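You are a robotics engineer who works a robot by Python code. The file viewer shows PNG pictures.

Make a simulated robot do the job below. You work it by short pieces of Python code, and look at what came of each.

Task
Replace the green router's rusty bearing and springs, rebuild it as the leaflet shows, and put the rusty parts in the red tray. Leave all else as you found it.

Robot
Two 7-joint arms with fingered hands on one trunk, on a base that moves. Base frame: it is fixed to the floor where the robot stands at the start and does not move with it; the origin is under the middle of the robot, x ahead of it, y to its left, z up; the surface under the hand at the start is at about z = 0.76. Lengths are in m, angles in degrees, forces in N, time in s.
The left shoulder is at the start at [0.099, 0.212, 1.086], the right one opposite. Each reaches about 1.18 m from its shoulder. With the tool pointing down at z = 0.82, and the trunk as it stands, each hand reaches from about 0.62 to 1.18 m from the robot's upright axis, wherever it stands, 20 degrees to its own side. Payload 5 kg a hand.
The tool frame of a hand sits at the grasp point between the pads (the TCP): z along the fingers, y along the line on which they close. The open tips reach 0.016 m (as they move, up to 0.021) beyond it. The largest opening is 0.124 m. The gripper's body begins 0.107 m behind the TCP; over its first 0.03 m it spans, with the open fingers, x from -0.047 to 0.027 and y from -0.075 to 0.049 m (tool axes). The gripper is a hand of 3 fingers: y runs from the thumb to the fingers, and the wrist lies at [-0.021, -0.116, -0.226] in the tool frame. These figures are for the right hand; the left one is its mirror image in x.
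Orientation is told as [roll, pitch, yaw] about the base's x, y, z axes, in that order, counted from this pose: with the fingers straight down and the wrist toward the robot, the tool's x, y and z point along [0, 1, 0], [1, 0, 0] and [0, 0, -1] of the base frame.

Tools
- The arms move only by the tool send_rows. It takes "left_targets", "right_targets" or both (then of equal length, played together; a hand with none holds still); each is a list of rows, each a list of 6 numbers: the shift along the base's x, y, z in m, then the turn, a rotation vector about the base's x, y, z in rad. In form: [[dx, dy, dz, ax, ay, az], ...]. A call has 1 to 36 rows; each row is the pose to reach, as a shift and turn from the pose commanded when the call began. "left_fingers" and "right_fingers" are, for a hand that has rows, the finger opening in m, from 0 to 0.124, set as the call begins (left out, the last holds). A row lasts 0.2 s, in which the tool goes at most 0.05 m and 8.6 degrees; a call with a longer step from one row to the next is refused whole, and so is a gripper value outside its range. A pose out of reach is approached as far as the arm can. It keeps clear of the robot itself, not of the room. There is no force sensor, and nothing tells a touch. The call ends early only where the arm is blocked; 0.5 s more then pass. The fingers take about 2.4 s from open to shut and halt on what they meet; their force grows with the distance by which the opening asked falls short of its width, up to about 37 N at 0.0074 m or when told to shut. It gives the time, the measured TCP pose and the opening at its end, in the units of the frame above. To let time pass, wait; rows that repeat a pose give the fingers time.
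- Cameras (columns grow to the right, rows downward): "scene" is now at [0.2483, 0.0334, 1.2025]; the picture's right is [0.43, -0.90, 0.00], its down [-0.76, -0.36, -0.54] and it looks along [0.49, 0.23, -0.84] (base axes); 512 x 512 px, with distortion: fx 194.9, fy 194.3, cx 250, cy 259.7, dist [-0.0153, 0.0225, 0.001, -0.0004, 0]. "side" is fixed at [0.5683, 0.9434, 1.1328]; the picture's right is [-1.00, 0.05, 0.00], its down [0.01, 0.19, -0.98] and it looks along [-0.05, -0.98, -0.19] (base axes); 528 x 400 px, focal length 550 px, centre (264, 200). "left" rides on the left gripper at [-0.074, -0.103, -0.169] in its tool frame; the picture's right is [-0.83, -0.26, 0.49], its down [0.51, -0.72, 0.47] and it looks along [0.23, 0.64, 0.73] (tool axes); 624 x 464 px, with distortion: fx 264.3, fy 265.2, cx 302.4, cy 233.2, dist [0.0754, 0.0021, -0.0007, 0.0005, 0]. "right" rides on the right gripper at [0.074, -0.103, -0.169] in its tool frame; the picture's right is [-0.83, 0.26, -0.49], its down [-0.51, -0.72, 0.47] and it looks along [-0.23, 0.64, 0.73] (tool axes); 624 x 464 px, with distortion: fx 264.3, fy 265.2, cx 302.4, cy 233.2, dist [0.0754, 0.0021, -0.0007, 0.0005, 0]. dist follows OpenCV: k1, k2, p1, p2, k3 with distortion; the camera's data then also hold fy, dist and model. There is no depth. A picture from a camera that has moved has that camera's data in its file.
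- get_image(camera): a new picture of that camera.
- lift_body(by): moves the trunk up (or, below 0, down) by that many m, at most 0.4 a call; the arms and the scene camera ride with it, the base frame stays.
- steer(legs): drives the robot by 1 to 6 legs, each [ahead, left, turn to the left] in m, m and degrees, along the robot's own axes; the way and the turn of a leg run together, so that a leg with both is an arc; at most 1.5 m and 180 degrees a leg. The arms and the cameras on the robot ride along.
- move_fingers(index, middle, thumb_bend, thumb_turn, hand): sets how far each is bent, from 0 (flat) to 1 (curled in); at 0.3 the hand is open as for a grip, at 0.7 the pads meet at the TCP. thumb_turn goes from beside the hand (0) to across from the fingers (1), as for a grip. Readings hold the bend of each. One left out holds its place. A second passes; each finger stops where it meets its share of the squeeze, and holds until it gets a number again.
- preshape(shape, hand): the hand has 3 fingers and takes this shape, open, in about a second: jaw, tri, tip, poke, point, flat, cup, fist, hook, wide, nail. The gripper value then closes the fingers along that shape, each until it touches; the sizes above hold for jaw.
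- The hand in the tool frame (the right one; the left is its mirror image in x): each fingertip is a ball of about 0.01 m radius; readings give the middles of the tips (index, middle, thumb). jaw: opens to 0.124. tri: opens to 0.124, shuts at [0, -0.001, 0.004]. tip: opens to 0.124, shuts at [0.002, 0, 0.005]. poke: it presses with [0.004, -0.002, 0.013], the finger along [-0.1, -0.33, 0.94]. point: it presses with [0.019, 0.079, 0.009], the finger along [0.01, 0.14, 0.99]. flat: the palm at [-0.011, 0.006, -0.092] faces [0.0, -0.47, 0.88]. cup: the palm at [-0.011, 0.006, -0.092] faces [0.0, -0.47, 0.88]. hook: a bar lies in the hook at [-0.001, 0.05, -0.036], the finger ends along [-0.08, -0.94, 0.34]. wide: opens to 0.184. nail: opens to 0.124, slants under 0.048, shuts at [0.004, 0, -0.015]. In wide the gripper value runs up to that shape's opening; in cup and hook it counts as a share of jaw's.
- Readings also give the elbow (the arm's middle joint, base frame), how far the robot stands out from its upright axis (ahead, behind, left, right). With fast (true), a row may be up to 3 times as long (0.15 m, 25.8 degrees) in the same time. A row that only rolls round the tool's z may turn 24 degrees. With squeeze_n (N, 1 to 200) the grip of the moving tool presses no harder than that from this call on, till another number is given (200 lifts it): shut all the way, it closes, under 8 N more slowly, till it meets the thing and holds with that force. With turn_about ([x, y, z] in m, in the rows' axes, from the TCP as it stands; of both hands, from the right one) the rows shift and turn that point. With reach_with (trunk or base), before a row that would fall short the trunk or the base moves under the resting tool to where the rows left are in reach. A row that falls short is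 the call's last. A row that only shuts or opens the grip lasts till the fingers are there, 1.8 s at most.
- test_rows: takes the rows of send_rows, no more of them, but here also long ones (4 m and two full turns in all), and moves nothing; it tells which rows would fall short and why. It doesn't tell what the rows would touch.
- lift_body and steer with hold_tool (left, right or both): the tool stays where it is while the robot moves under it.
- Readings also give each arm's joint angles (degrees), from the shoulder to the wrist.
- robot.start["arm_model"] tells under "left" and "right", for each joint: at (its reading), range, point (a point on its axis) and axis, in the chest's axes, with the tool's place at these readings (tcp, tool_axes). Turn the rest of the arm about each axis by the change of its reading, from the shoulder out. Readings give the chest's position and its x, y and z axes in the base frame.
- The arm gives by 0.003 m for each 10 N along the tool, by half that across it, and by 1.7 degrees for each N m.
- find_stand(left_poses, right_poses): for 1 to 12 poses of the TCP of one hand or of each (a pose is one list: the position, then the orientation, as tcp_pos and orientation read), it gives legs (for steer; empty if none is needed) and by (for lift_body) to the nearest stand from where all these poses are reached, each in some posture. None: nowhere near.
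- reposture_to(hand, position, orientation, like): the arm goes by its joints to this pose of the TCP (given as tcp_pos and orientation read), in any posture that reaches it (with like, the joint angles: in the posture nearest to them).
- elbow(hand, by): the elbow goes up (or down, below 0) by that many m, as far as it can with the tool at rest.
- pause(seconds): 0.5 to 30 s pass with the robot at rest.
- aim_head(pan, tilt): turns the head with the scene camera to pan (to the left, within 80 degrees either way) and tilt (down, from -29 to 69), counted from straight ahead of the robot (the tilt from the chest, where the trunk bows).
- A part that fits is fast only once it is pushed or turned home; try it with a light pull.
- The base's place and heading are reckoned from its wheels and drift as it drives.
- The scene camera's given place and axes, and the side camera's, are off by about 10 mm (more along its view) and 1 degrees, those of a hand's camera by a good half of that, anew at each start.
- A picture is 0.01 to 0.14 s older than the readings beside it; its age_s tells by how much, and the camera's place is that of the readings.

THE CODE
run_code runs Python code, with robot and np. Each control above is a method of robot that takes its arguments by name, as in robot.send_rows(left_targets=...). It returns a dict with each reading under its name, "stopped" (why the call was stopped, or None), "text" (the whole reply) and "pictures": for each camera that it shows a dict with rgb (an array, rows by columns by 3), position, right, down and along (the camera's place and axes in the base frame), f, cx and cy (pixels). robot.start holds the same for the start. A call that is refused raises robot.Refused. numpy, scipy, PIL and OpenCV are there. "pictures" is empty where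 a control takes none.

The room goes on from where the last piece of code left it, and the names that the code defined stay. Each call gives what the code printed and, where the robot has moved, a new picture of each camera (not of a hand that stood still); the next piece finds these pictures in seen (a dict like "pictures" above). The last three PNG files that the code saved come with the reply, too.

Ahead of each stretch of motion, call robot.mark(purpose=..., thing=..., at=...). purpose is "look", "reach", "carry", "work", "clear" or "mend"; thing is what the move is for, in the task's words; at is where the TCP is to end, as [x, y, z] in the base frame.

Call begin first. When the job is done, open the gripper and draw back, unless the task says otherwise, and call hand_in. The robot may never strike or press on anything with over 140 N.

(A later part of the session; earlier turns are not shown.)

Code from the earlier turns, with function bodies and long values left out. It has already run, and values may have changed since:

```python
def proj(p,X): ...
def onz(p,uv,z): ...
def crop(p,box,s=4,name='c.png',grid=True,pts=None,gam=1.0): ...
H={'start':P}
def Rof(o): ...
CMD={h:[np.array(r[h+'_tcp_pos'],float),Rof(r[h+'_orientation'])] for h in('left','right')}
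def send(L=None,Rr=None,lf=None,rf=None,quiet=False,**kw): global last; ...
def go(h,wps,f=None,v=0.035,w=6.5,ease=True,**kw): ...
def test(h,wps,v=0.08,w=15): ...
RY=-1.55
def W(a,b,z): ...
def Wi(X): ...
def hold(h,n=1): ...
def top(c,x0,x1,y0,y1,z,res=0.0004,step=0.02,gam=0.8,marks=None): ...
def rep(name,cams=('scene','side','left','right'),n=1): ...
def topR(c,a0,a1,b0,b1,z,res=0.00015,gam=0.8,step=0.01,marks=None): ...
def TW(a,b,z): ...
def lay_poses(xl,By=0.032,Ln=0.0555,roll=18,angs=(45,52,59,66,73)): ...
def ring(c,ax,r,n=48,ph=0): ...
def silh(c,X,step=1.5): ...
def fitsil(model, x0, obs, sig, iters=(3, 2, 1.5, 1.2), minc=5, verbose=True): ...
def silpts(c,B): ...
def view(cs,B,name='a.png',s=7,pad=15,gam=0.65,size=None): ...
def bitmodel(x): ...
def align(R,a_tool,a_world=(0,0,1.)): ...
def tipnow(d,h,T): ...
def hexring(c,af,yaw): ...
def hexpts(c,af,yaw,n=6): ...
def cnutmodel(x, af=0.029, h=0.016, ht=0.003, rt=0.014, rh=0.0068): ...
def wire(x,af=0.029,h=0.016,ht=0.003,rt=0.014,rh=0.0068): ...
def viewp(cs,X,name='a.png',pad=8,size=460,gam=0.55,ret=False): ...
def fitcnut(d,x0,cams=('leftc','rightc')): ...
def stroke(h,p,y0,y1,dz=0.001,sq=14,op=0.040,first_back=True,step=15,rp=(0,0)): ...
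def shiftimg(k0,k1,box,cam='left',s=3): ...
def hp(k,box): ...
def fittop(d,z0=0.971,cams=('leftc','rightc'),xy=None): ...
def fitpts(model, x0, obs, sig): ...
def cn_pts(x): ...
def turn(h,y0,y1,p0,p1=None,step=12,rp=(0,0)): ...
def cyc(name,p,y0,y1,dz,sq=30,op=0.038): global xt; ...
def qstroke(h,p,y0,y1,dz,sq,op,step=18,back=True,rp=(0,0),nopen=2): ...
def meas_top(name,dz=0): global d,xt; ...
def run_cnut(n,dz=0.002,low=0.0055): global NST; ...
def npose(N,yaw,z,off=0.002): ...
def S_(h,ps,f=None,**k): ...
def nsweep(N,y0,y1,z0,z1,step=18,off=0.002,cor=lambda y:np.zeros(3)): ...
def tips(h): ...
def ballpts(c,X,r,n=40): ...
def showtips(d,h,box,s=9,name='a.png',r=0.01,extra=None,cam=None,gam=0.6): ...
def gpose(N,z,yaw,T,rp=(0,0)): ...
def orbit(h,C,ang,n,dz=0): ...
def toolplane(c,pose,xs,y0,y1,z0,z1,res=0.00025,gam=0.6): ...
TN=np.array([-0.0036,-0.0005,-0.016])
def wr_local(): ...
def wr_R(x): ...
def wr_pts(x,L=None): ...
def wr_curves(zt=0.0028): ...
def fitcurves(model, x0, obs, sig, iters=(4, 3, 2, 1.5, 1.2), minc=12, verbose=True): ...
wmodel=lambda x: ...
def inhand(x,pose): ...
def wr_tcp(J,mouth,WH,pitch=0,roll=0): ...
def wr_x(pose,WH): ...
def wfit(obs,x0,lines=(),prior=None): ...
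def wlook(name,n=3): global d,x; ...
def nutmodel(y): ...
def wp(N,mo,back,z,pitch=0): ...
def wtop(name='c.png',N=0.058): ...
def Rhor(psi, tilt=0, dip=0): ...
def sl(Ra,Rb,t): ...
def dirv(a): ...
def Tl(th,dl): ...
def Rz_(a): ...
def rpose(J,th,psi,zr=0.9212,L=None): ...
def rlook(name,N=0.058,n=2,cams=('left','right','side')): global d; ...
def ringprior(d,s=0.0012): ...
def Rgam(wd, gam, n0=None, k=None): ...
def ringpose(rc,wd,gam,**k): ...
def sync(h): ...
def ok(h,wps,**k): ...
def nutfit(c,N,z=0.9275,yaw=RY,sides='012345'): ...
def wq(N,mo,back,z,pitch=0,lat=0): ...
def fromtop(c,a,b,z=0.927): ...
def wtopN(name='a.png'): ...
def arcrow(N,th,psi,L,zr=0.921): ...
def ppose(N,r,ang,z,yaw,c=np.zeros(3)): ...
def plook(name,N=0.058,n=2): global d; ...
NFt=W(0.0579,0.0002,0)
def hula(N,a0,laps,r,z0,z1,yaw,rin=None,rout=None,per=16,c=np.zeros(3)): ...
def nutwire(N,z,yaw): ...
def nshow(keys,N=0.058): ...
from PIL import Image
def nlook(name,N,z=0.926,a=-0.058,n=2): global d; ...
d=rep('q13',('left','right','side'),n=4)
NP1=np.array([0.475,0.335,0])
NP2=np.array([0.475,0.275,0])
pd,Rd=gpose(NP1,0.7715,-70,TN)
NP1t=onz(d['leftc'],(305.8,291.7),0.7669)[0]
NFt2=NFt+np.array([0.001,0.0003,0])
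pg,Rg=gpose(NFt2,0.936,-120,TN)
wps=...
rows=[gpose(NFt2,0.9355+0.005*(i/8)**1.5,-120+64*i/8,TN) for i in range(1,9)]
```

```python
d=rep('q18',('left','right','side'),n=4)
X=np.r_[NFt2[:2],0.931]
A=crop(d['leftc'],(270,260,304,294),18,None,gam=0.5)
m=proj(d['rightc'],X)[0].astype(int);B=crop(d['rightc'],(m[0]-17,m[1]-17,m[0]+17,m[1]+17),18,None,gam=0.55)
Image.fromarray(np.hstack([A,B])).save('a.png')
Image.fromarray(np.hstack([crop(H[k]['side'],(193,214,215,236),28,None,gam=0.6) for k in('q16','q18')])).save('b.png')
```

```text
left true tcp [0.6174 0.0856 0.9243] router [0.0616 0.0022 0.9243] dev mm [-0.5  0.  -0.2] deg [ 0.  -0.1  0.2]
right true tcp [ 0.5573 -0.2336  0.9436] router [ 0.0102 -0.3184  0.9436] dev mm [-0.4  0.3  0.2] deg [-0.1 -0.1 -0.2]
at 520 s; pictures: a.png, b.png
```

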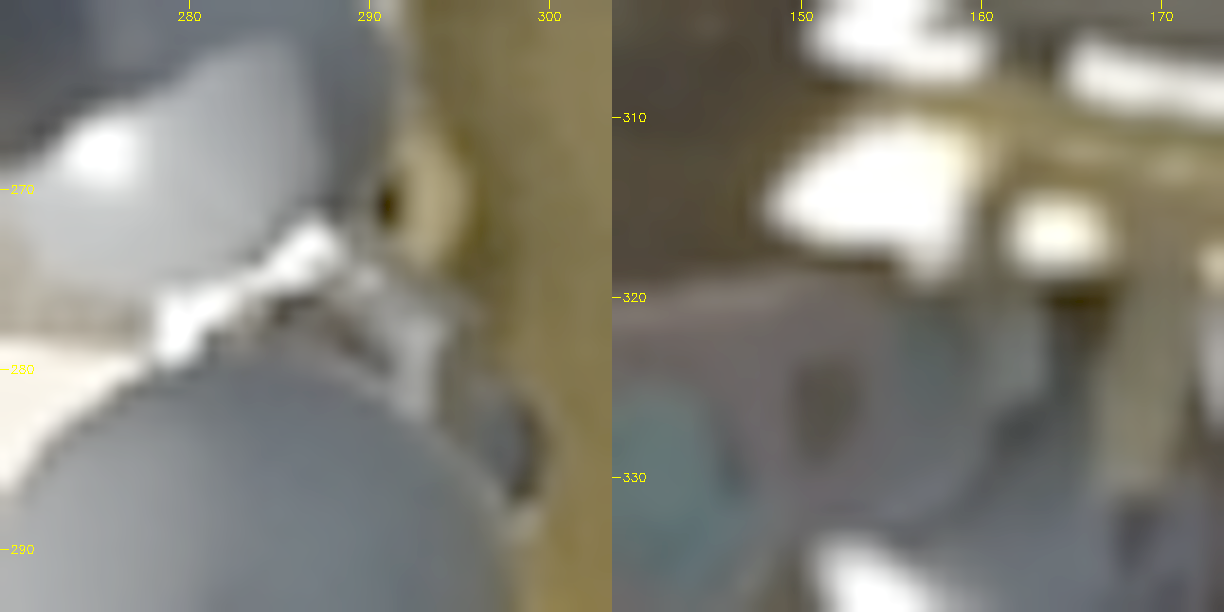

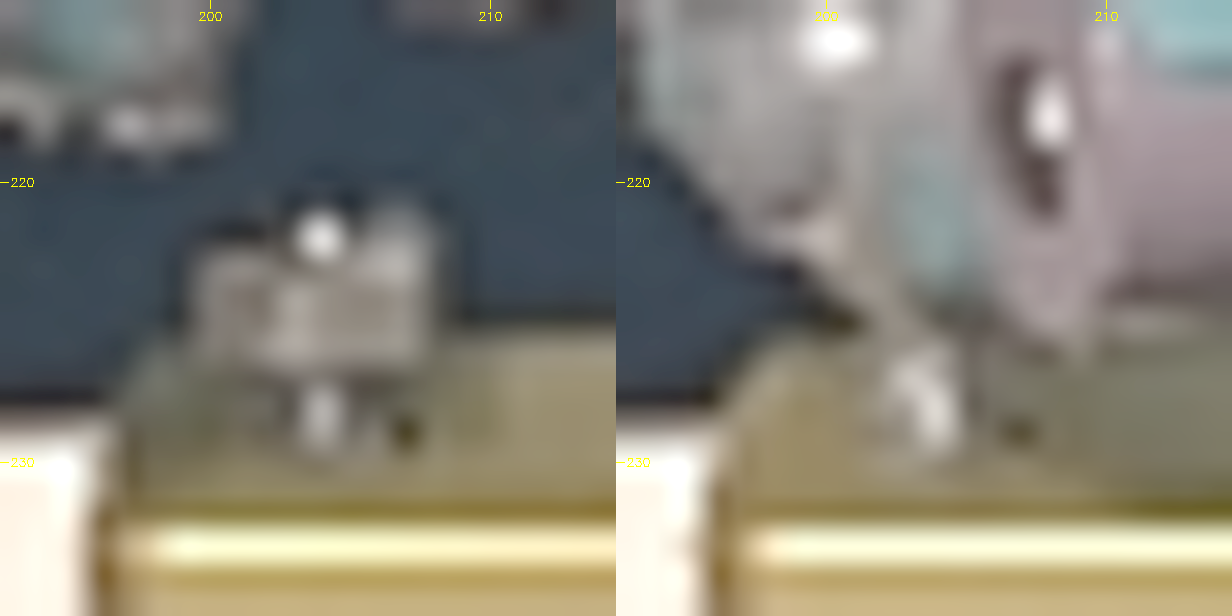

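```python
robot.mark(purpose='carry',thing='far stud nut',at=[0.479,0.276,0.755])
send(L=[gpose(NFt2,z,-56,TN) for z in(0.9425,0.945,0.949,0.955,0.963,0.972)],squeeze_n=8)
nlook('q19',NFt2,0.945)
```

```text
t 521.9 stopped None
left [0.6187, 0.0852, 0.9564] [0.1, 0.0, -56.1] w 0.0053 err mm [ 0.9 -0.3  0.4] deg [ 0.1 -0.1 -0.1] 
   tips [[-0.0058, 0.0112, -0.015], [0.0134, -0.0018, -0.0707], [-0.0027, -0.0141, -0.0157]] q [109.9, 50.2, -88.4, 109.6, 81.7, -50.9, 4.5]
left true tcp [0.6173 0.0849 0.9577] router [0.0616 0.0015 0.9577] dev mm [-0.5 -0.7  1.7] deg [ 0.1 -0.1 -0. ]
at 522 s; pictures: scene, left, side, a.png
```

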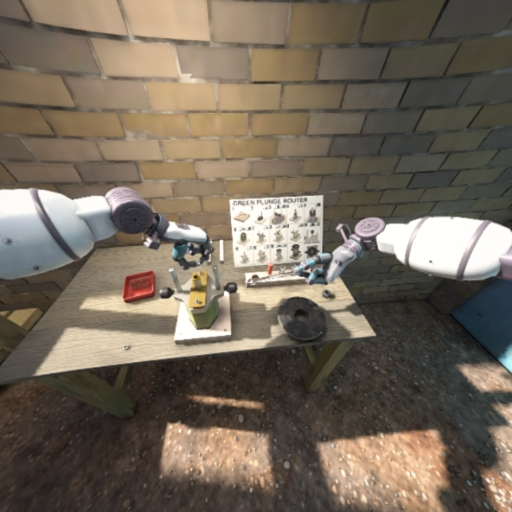

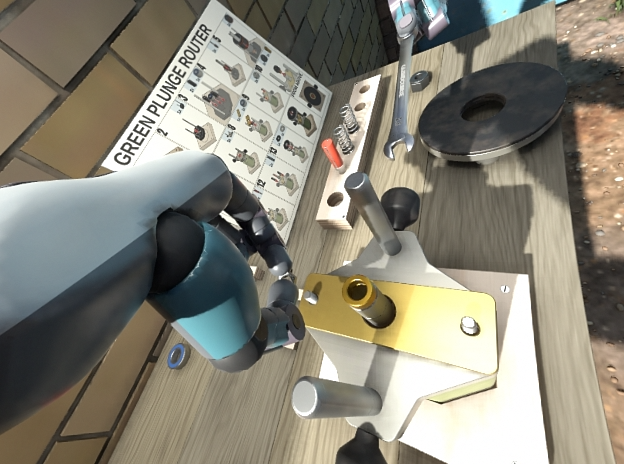

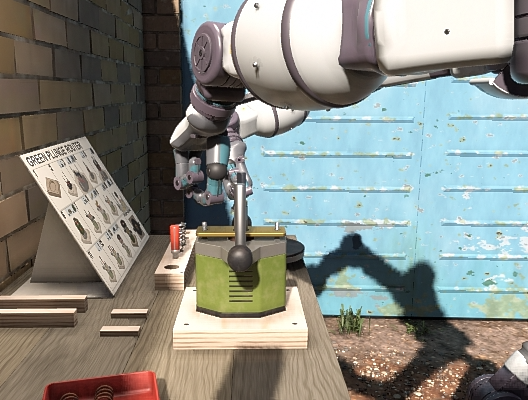

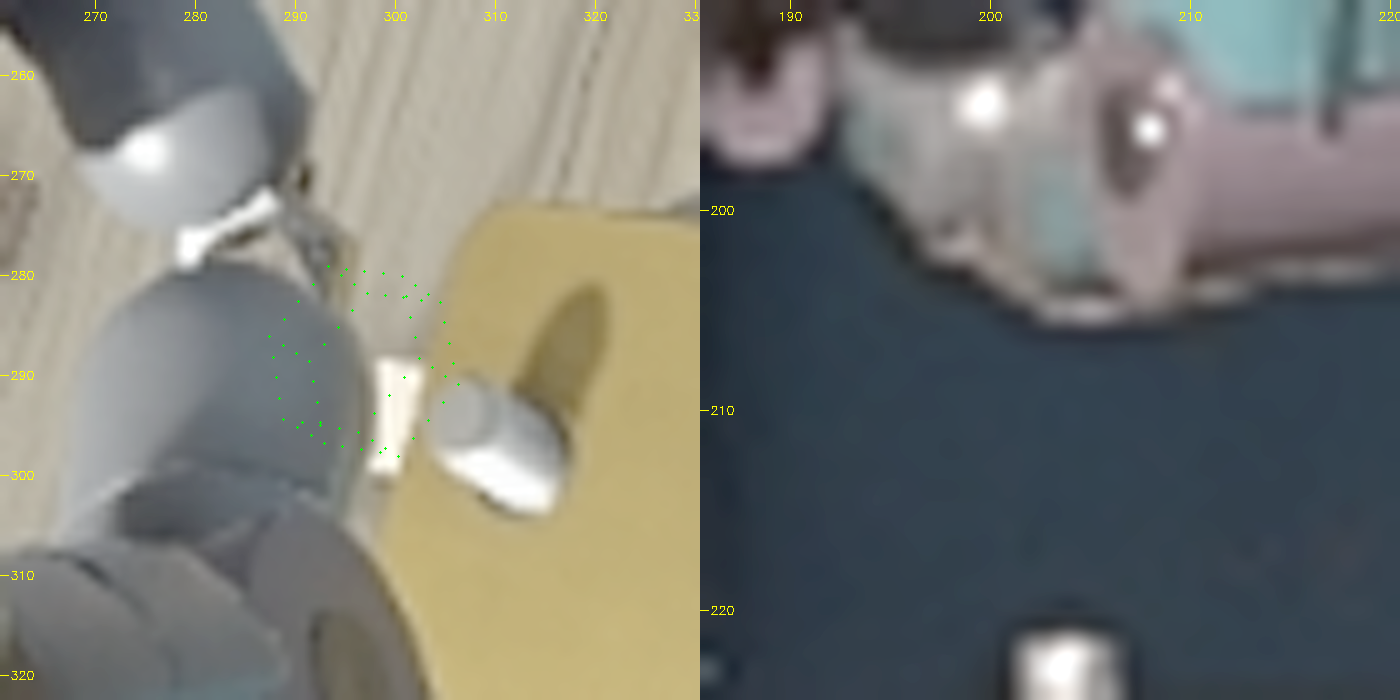

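```python
p0,R0=CMD['left']
pd,Rd=gpose(NP2,0.7715,-70,TN)
wps=[(p0+[0.002,0.01,0.06],None),(np.array([0.59,0.17,1.035]),Rof([0,0,-64])),(np.array([0.50,0.275,1.0]),Rof([0,0,-72])),(pd+[-0.003,0.005,0.13],Rof([0,0,-72])),(pd+[0,0,0.02],Rd,0.02)]
if ok('left',wps+[(pd,Rd)]):
    go('left',wps,v=0.025,w=4)
    nlook('q20',NP2,0.7604)
```

```text
t 527.4 stopped None
left [0.4794, 0.2752, 0.7751] [0.0, 0.2, -70.2] w 0.0052 err mm [ 0.8 -0.6 -0.4] deg [ 0.2  0.1 -0.2] 
   tips [[-0.0067, 0.0132, -0.015], [0.0134, -0.0018, -0.0707], [-0.0032, -0.0132, -0.0166]] q [91.9, 72.2, -92.8, 113.5, 96.3, -37.7, -40.6]
left true tcp [0.479  0.2739 0.7759] router [-0.0817  0.1867  0.7759] dev mm [ 0.5 -1.9  0.4] deg [ 0.2  0.  -0.1]
at 527 s; pictures: scene, left, side, a.png
```

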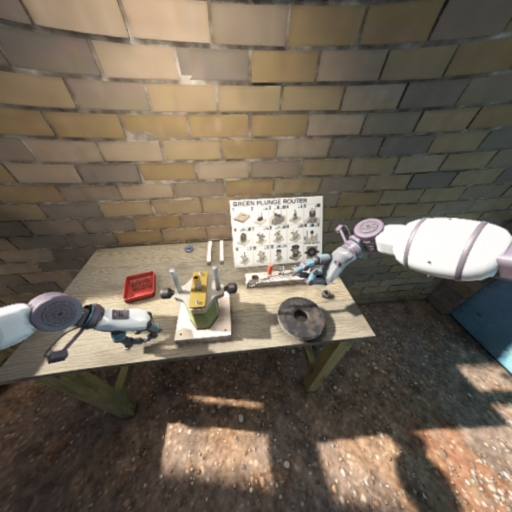

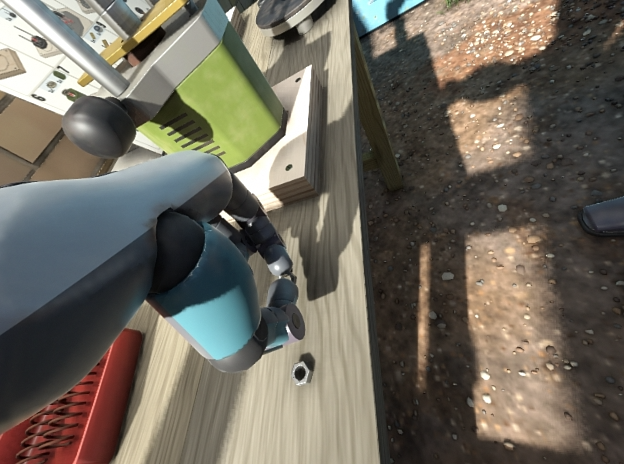

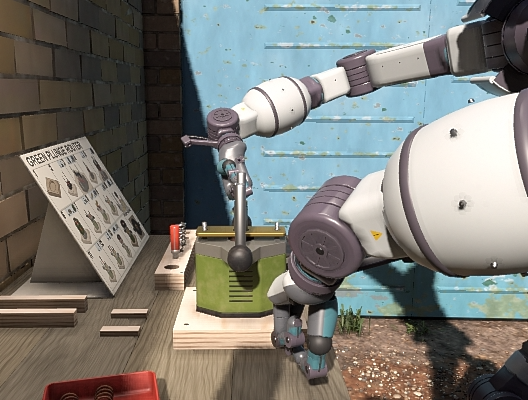

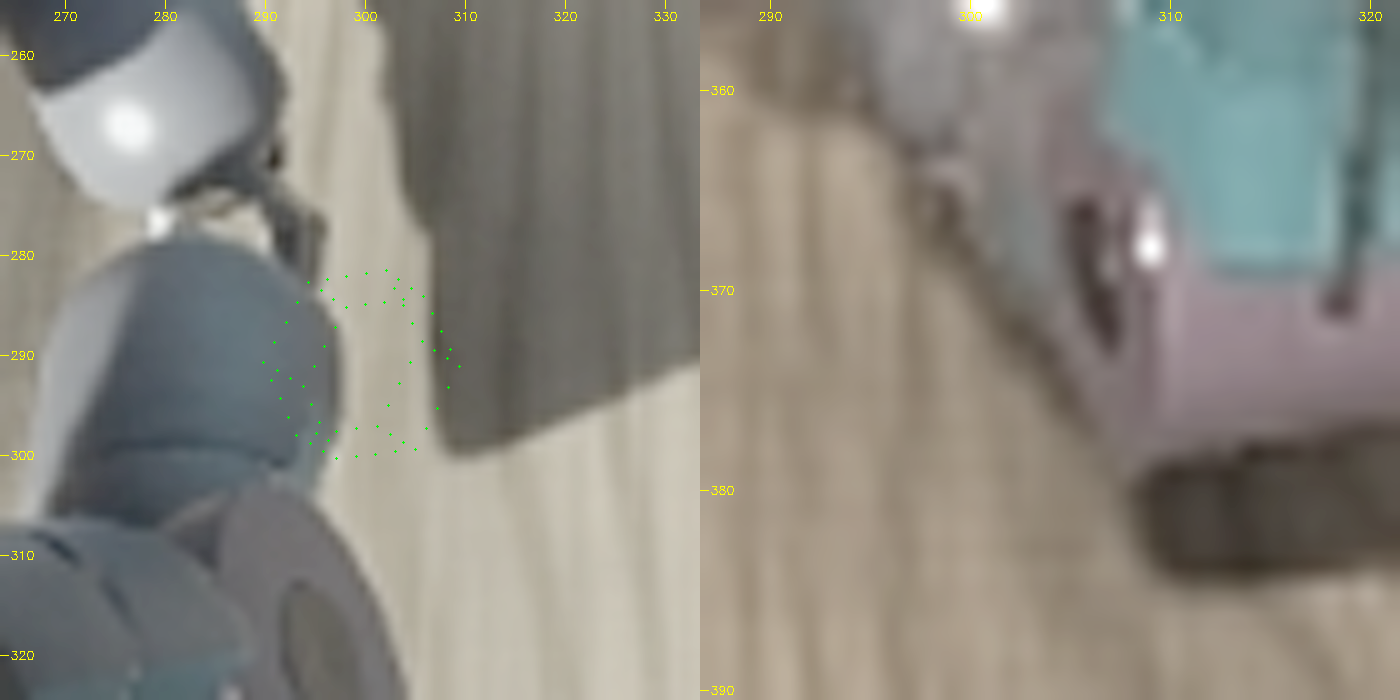

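```python
pd=pd+[0,-0.008,0]
send(L=[(pd+[0,y,z],Rd) for y,z in((0.004,0.014),(0.001,0.008),(0,0.003),(0,0.001),(0,0.0005))],quiet=True)
send(L=hold('left',1),lf=0.014,quiet=True)
robot.mark(purpose='clear',thing='far stud nut',at=[float(v) for v in pd+[0,0,0.04]])
send(L=hold('left',2)+[(pd+[0,0,z],Rd) for z in(0.002,0.008,0.02,0.04)],lf=0.026)
nlook('q21',NP2+[0,-0.008,0],0.7604)
```

```text
t 532.4 stopped None
left [0.4779, 0.2668, 0.7964] [0.1, 0.2, -70.2] w 0.026 err mm [-0.7 -1.   0.9] deg [ 0.2 -0.  -0.2] 
   tips [[-0.0045, 0.0229, -0.0141], [0.0119, -0.0048, -0.0574], [-0.0028, -0.0241, -0.0174]] q [92.3, 72.7, -90.9, 115.5, 95.2, -39.5, -37.9]
left true tcp [0.4771 0.2661 0.7961] router [-0.0835  0.1789  0.7961] dev mm [-1.5 -1.6  0.6] deg [ 0.2 -0.1 -0.1]
at 532 s; pictures: scene, left, side, a.png
```

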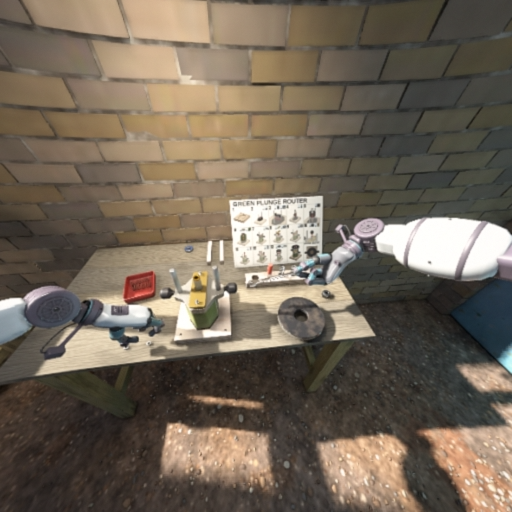

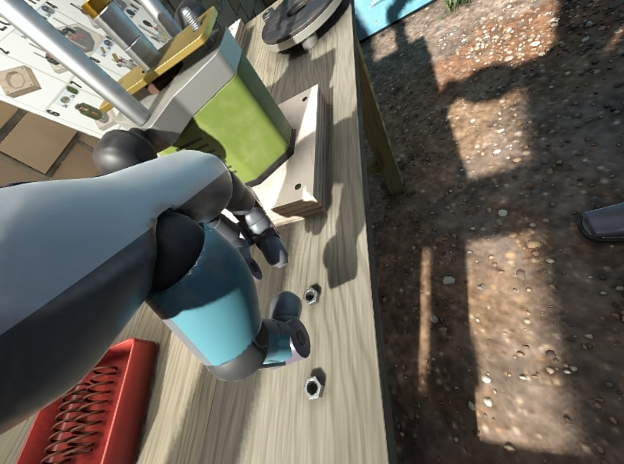

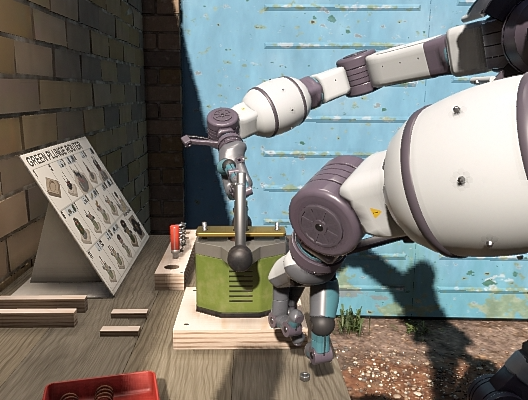

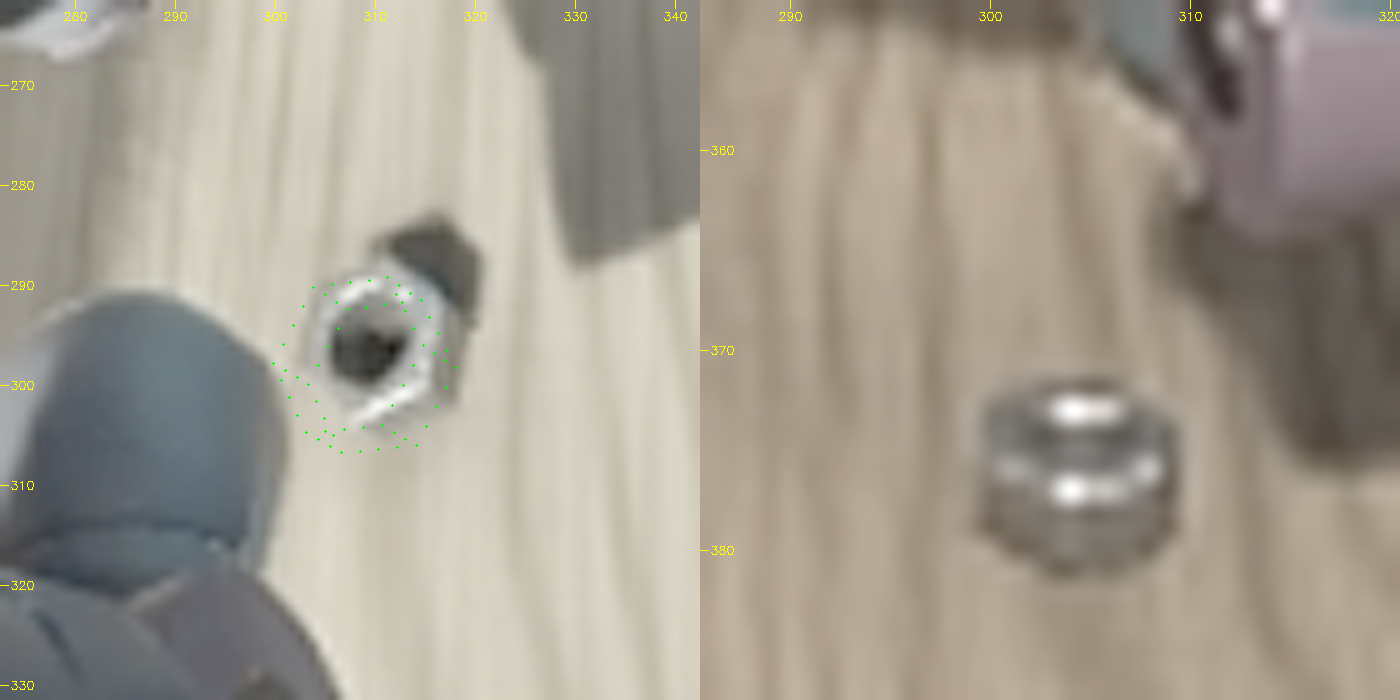

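```python
c=d['leftc']
NP2t=onz(c,(309.6,296.0),0.7669)[0];print(NP2t,NP1t,onz(c,(311.5,387.5),0.7669))
for yaw in(-1.5,-15):
  for z in(0.90,0.99):
    print(yaw,z,test('left',[(np.array([0.5,0.27,1.05]),Rof([0,0,-50])),(W(0,0,1.05),Rof([0,0,yaw])),(W(0,0,z),Rof([0,0,yaw]))])[:420]);print()
print(test('left',[(np.array([0.5,0.27,1.05]),Rof([0,0,-70])),(np.array([0.748,0.078,1.0]),Rof([0,0,-90])),(np.array([0.748,0.078,0.755]),Rof([0,0,-90]))])[:400])
Image.fromarray(top(H['q16']['leftc'],0.68,0.86,-0.02,0.16,0.7685,res=0.00025)).save('a.png')
crop(H['q21']['side'],(0,285,170,345),8,'b.png')
```

```text
[0.4727 0.2664 0.7669] [0.4706 0.3341 0.7669] [[0.4699 0.3338 0.7669]]
-1.5 0.9 every row is in reach
left fingertips at the last pose, as now bent (base frame): [[0.579, 0.08, 0.914], [0.551, 0.098, 0.957], [0.532, 0.082, 0.917]]

-1.5 0.99 every row is in reach
left fingertips at the last pose, as now bent (base frame): [[0.579, 0.08, 1.004], [0.551, 0.098, 1.047], [0.532, 0.082, 1.007]]

-15 0.9 every row is in reach
left fingertips at the last pose, as now bent (base frame): [[0.577, 0.075, 0.914], [0.554, 0.098, 0.957], [0.532, 0.088, 0.917]]

-15 0.99 every row is in reach
left fingertips at the last pose, as now bent (base frame): [[0.577, 0.075, 1.004], [0.554, 0.098, 1.047], [0.532, 0.088, 1.007]]

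every row is in reach
left fingertips at the last pose, as now bent (base frame): [[0.744, 0.055, 0.769], [0.761, 0.083, 0.812], [0.745, 0.102, 0.772]]
at 532 s; pictures: scene, side, a.png, b.png
```

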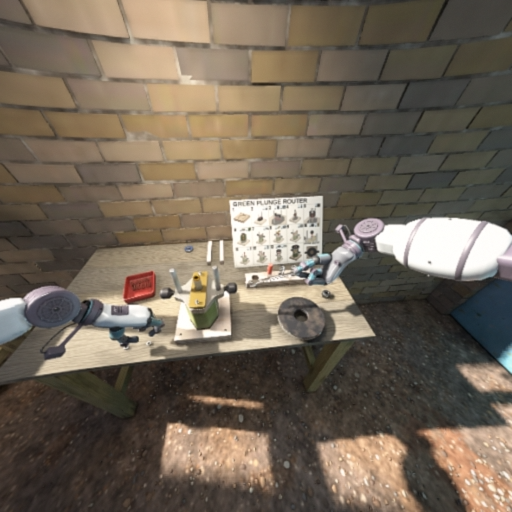

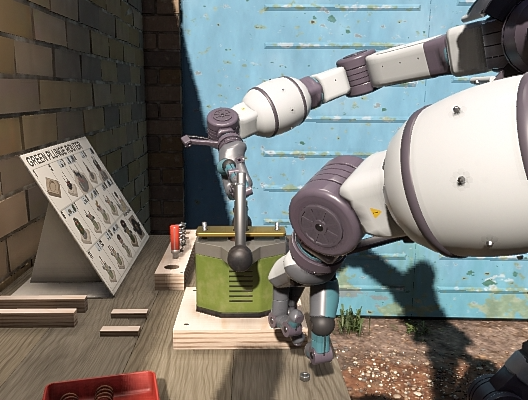

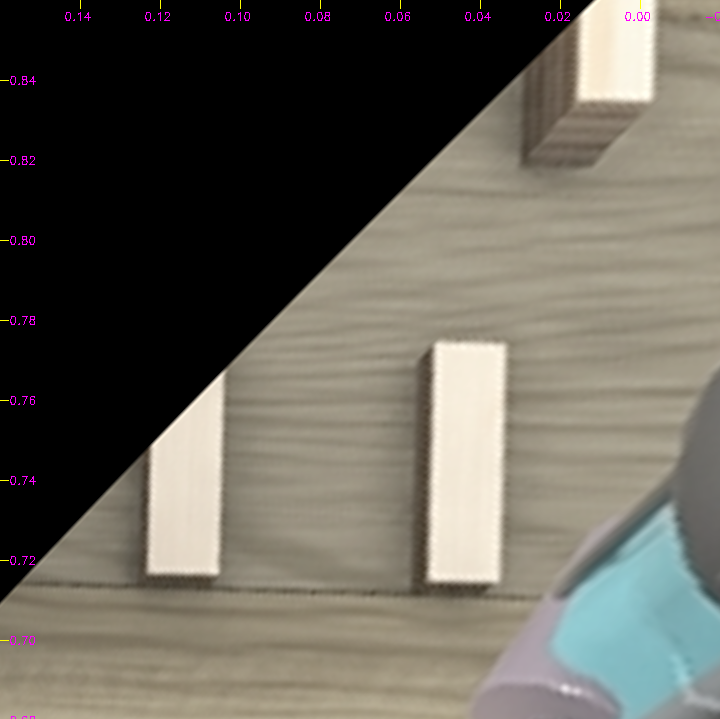

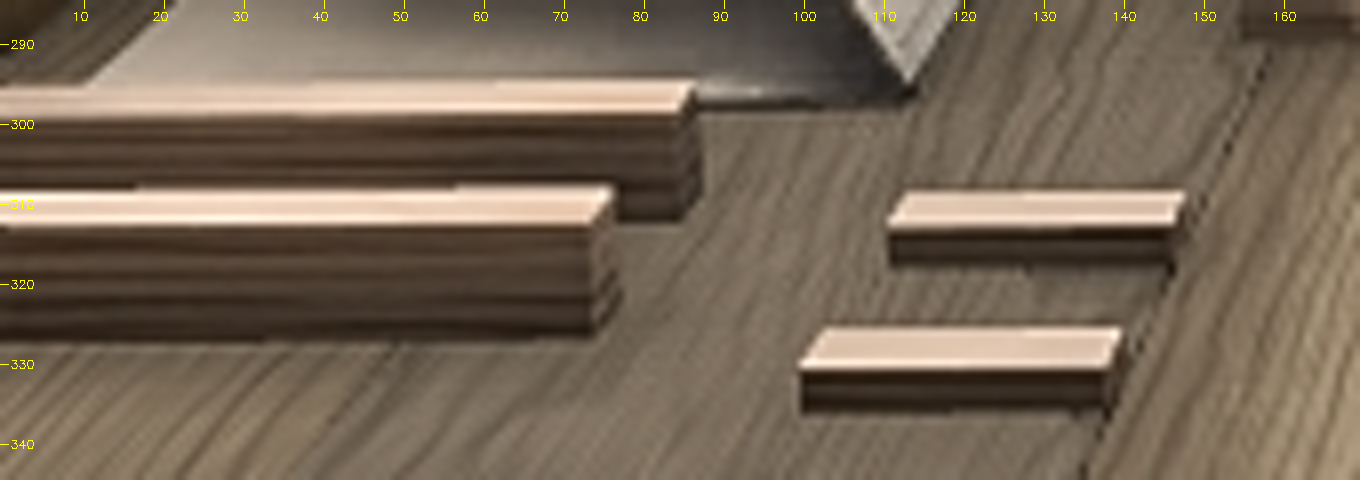

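```python
RP=Rof([0,0,RY])
robot.mark(purpose='reach',thing='brass plate',at=[float(v) for v in W(0,0,0.90)])
p0,R0=CMD['left']
wps=[(p0+[0.004,0.005,0.08],Rof([0,0,-66])),(np.array([0.50,0.26,1.02]),Rof([0,0,-42])),(np.array([0.53,0.17,1.05]),Rof([0,0,-18])),(W(0,0,1.04),RP)]
if ok('left',wps):
    go('left',wps,v=0.035,w=6)
    last=robot.preshape(shape='wide',hand='left');print(last['left_fingertips'],last['left_gripper_width'])
    send(L=[(W(0,0,z),RP) for z in(1.035,1.025,1.01,0.995,0.98,0.965,0.955,0.95)],lf=0.162,squeeze_n=25)
    d=rep('r0',n=2)
    showtips(d,'left',(150,130,450,430),3,'a.png',r=0.009)
    showtips(d,'left',(160,140,320,260),7,'b.png',cam='side',r=0.009,gam=0.8)
```

```text
t 536.1 stopped None
left [0.556, 0.085, 1.0402] [0.3, 0.0, -1.5] w 0.0261 err mm [ 0.3 -0.   0.2] deg [ 0.3 -0.   0. ] 
   tips [[-0.0045, 0.0229, -0.0141], [0.0119, -0.0048, -0.0574], [-0.0028, -0.0241, -0.0174]] q [114.1, 47.2, -83.9, 127.9, 54.8, -87.2, 78.5]
[[-0.0089, 0.0995, -0.0189], [0.0159, 0.0972, -0.0152], [0.0013, -0.1026, -0.0154]] 0.177
t 539.1 stopped None
left [0.5546, 0.0857, 0.9519] [0.3, 0.0, -1.6] w 0.1616 err mm [-1.1  0.7  1.9] deg [ 0.3 -0.  -0. ] 
   tips [[-0.0089, 0.0901, -0.0076], [0.0161, 0.0917, -0.0073], [-0.0002, -0.0925, -0.0097]] q [107.6, 47.4, -89.0, 127.6, 45.0, -82.9, 81.2]
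left true tcp [0.5552 0.0854 0.9512] router [-0.0005  0.0003  0.9512] dev mm [-0.5  0.4  1.2] deg [ 0.4  0.  -0.1]
right true tcp [ 0.558  -0.2336  0.9422] router [ 0.0109 -0.3184  0.9422] dev mm [ 0.3  0.3 -1.3] deg [-0.2 -0.1 -0.3]
at 539 s; pictures: scene, left, side, a.png, b.png
```

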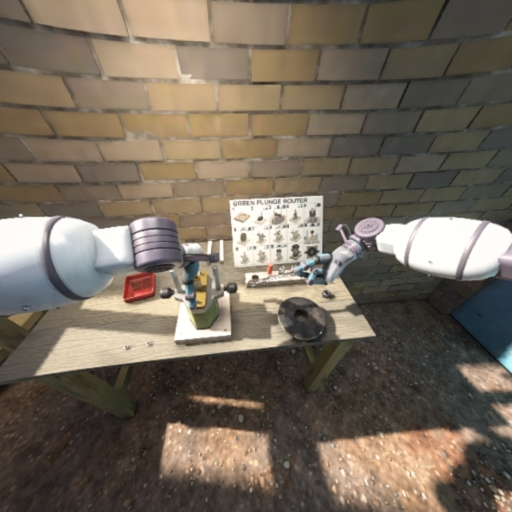

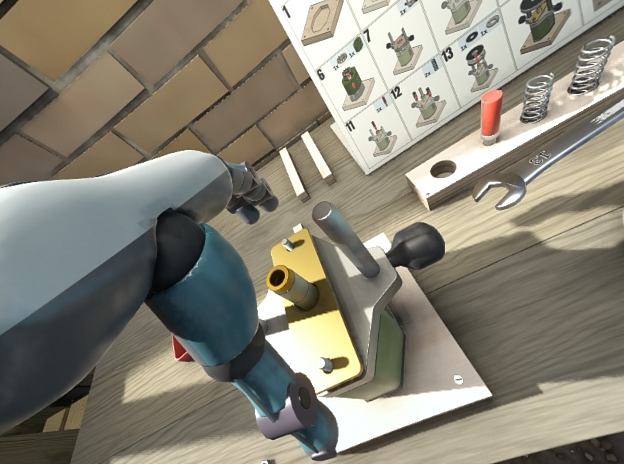

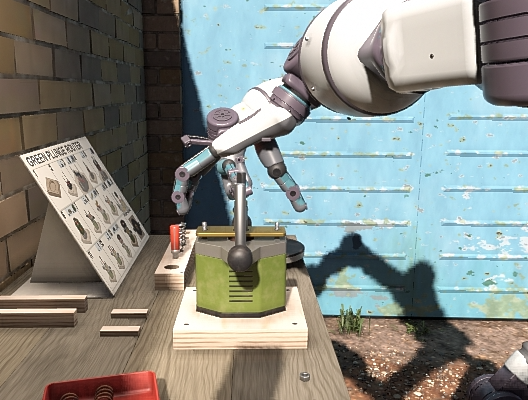

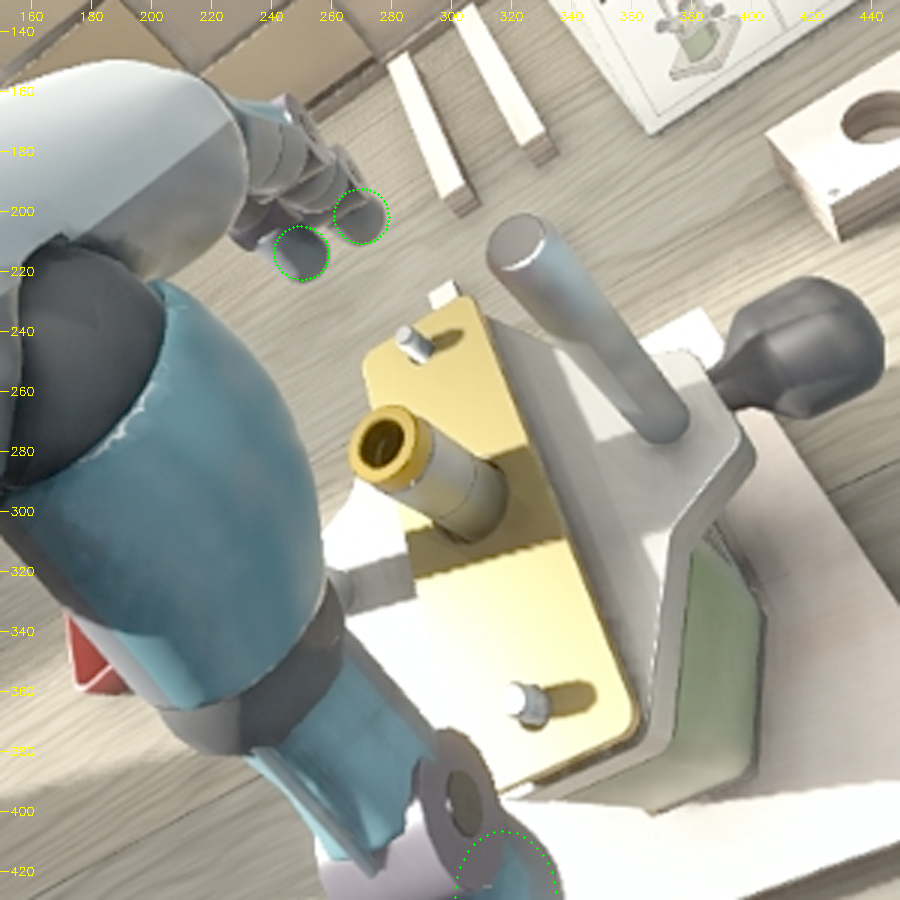

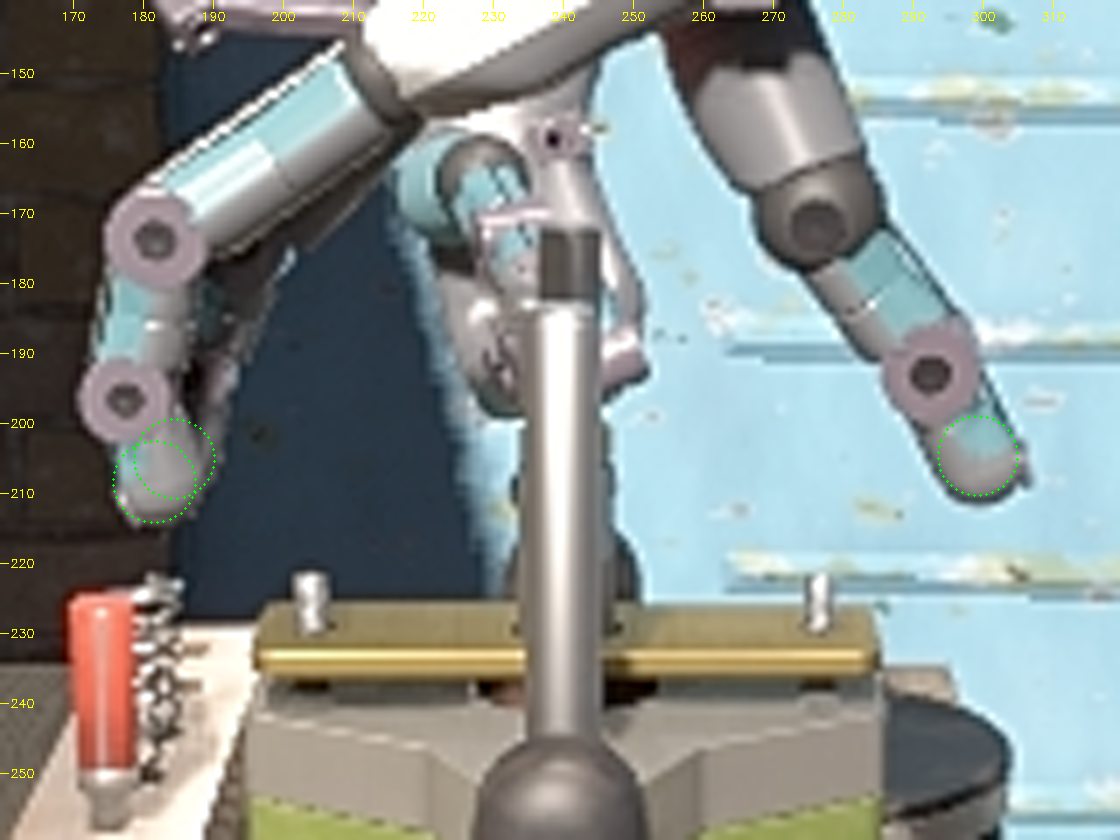

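```python
c=d['leftc']
SF=onz(c,(286.3,241.8),0.933)[0];SN=onz(c,(322.2,361.6),0.933)[0];print(Wi(SF),Wi(SN))
RP=Rof([0,-0.9,RY]);PG=W(0.0015,-0.003,0.9163)
send(L=[(PG+[0,0,z],RP) for z in(0.026,0.017,0.009,0.003,0)])
send(L=hold('left',1),lf=0.0,squeeze_n=20)
d=rep('r1',n=2)
showtips(d,'left',(170,170,400,440),4,'a.png',r=0.009)
crop(d['side'],(170,185,310,255),9,'b.png',gam=0.8)
```

```text
[ 0.056  -0.0021  0.933 ] [-0.0573 -0.0015  0.933 ]
t 540.5 stopped None
left [0.5585, 0.0832, 0.9168] [0.2, -0.7, -1.7] w 0.1616 err mm [1.4 1.2 0.5] deg [ 0.2  0.2 -0.1] 
   tips [[-0.0089, 0.0901, -0.0076], [0.0161, 0.0917, -0.0073], [-0.0002, -0.0925, -0.0097]] q [104.9, 46.7, -91.1, 126.4, 40.2, -80.9, 82.6]
t 542.1 stopped None
left [0.559, 0.0823, 0.918] [0.2, -0.8, -1.6] w 0.1373 err mm [1.9 0.3 1.7] deg [ 0.2  0.1 -0. ] 
   tips [[-0.0093, 0.0772, 0.0014], [0.0159, 0.077, 0.0016], [-0.0012, -0.08, -0.0019]] q [104.9, 46.7, -91.0, 126.5, 40.2, -80.9, 82.6]
left true tcp [0.5583 0.0816 0.9178] router [ 0.0027 -0.0033  0.9178] dev mm [ 1.2 -0.3  1.5] deg [ 0.3  0.  -0. ]
right true tcp [ 0.5575 -0.2336  0.9425] router [ 0.0104 -0.3185  0.9425] dev mm [-0.2  0.3 -1. ] deg [-0.1 -0.1 -0.3]
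at 542 s; pictures: scene, left, side, a.png, b.png
```

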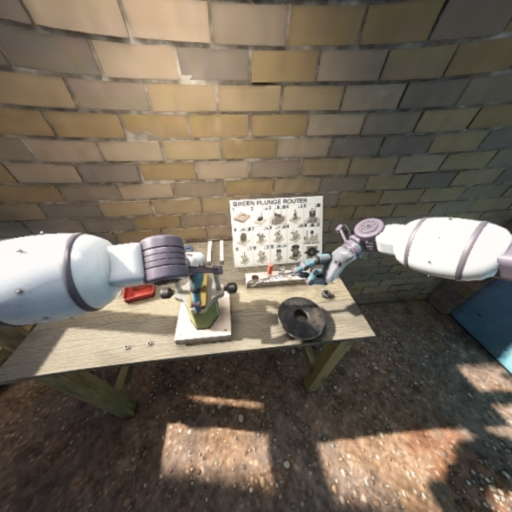

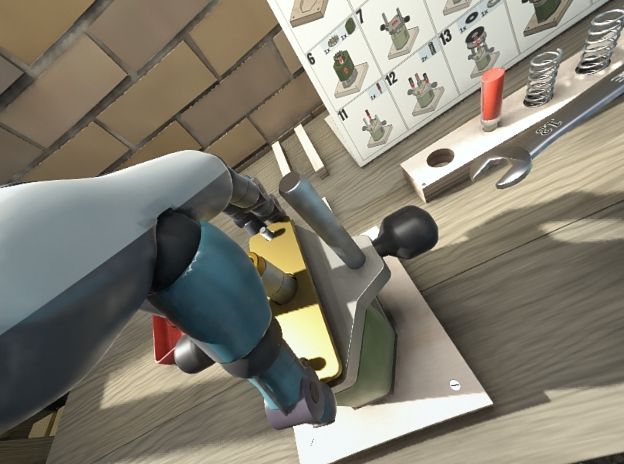

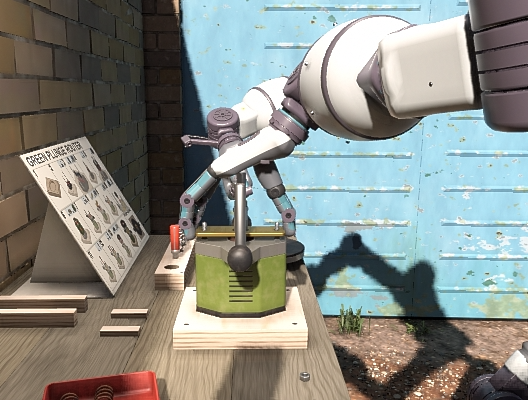

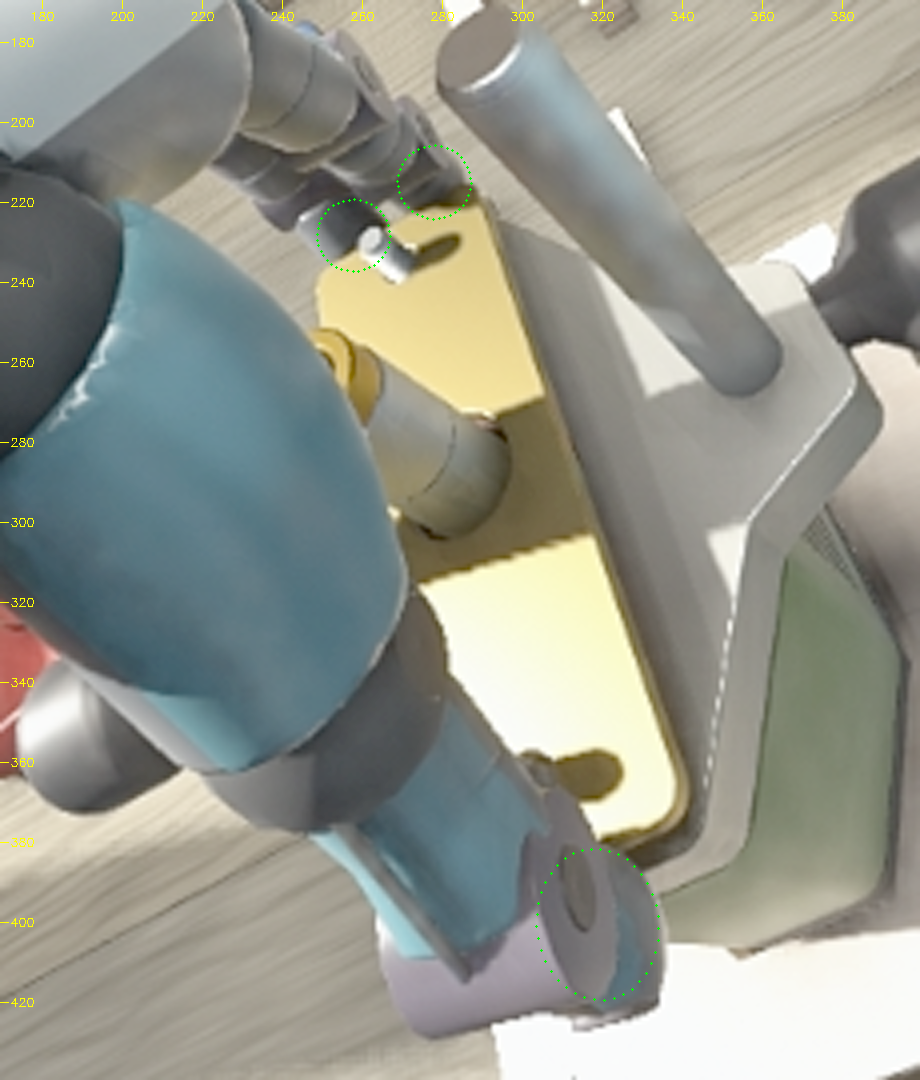

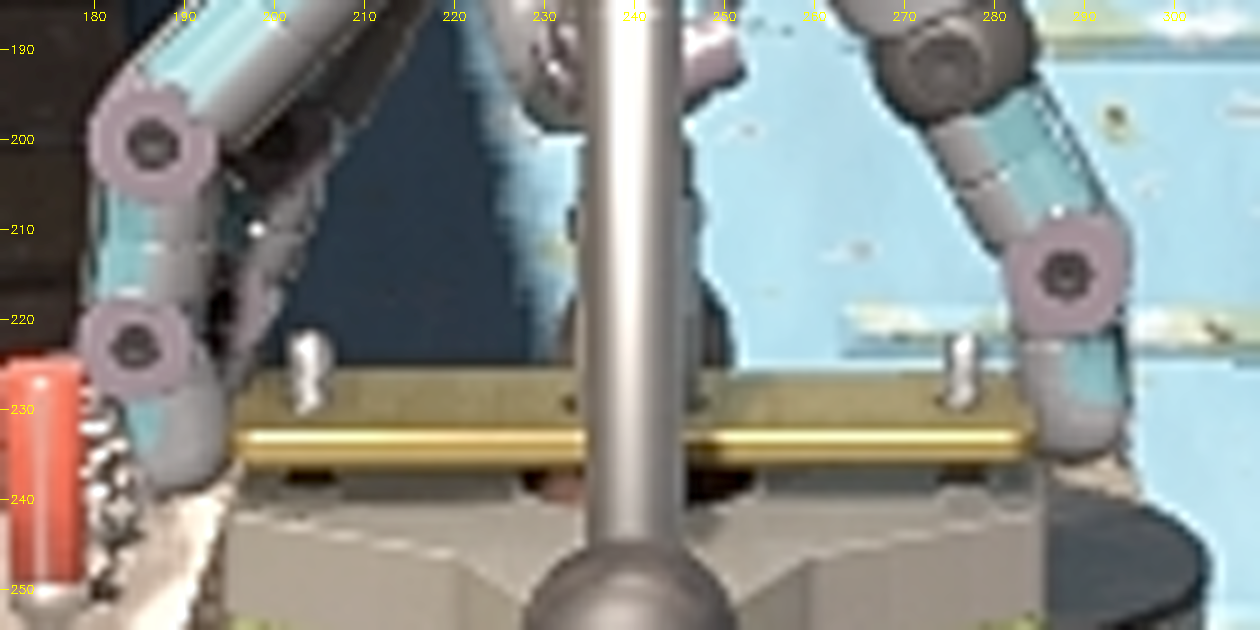

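```python
robot.mark(purpose='carry',thing='brass plate',at=[0.7455,0.079,0.772])
PGc=CMD['left'][0].copy();PGt=d['leftt']
send(L=[(PGc+[0,0,z],RP) for z in(0.002,0.005,0.009,0.013,0.018,0.024)])
d=rep('r2',n=2)
crop(d['leftc'],(190,150,400,420),4,'a.png',gam=0.7)
crop(d['side'],(170,175,310,255),9,'b.png',gam=0.8)
```

```text
t 543.8 stopped None
left [0.5549, 0.0791, 0.9429] [0.2, -1.1, -2.0] w 0.13 err mm [-2.2 -2.9  2.6] deg [ 0.2 -0.2 -0.4] 
   tips [[-0.0089, 0.0652, 0.0051], [0.0154, 0.0795, 0.0015], [-0.0003, -0.0762, -0.0007]] q [106.2, 47.0, -89.3, 127.4, 42.5, -82.1, 81.7]
left true tcp [0.5568 0.08   0.9426] router [ 0.0012 -0.005   0.9426] dev mm [-0.4 -2.   2.3] deg [ 0.2 -0.2 -0.4]
right true tcp [ 0.5568 -0.2355  0.9446] router [ 0.0097 -0.3204  0.9446] dev mm [-0.9 -1.6  1.2] deg [-0.  -0.1 -0.2]
at 544 s; pictures: scene, left, side, a.png, b.png
```

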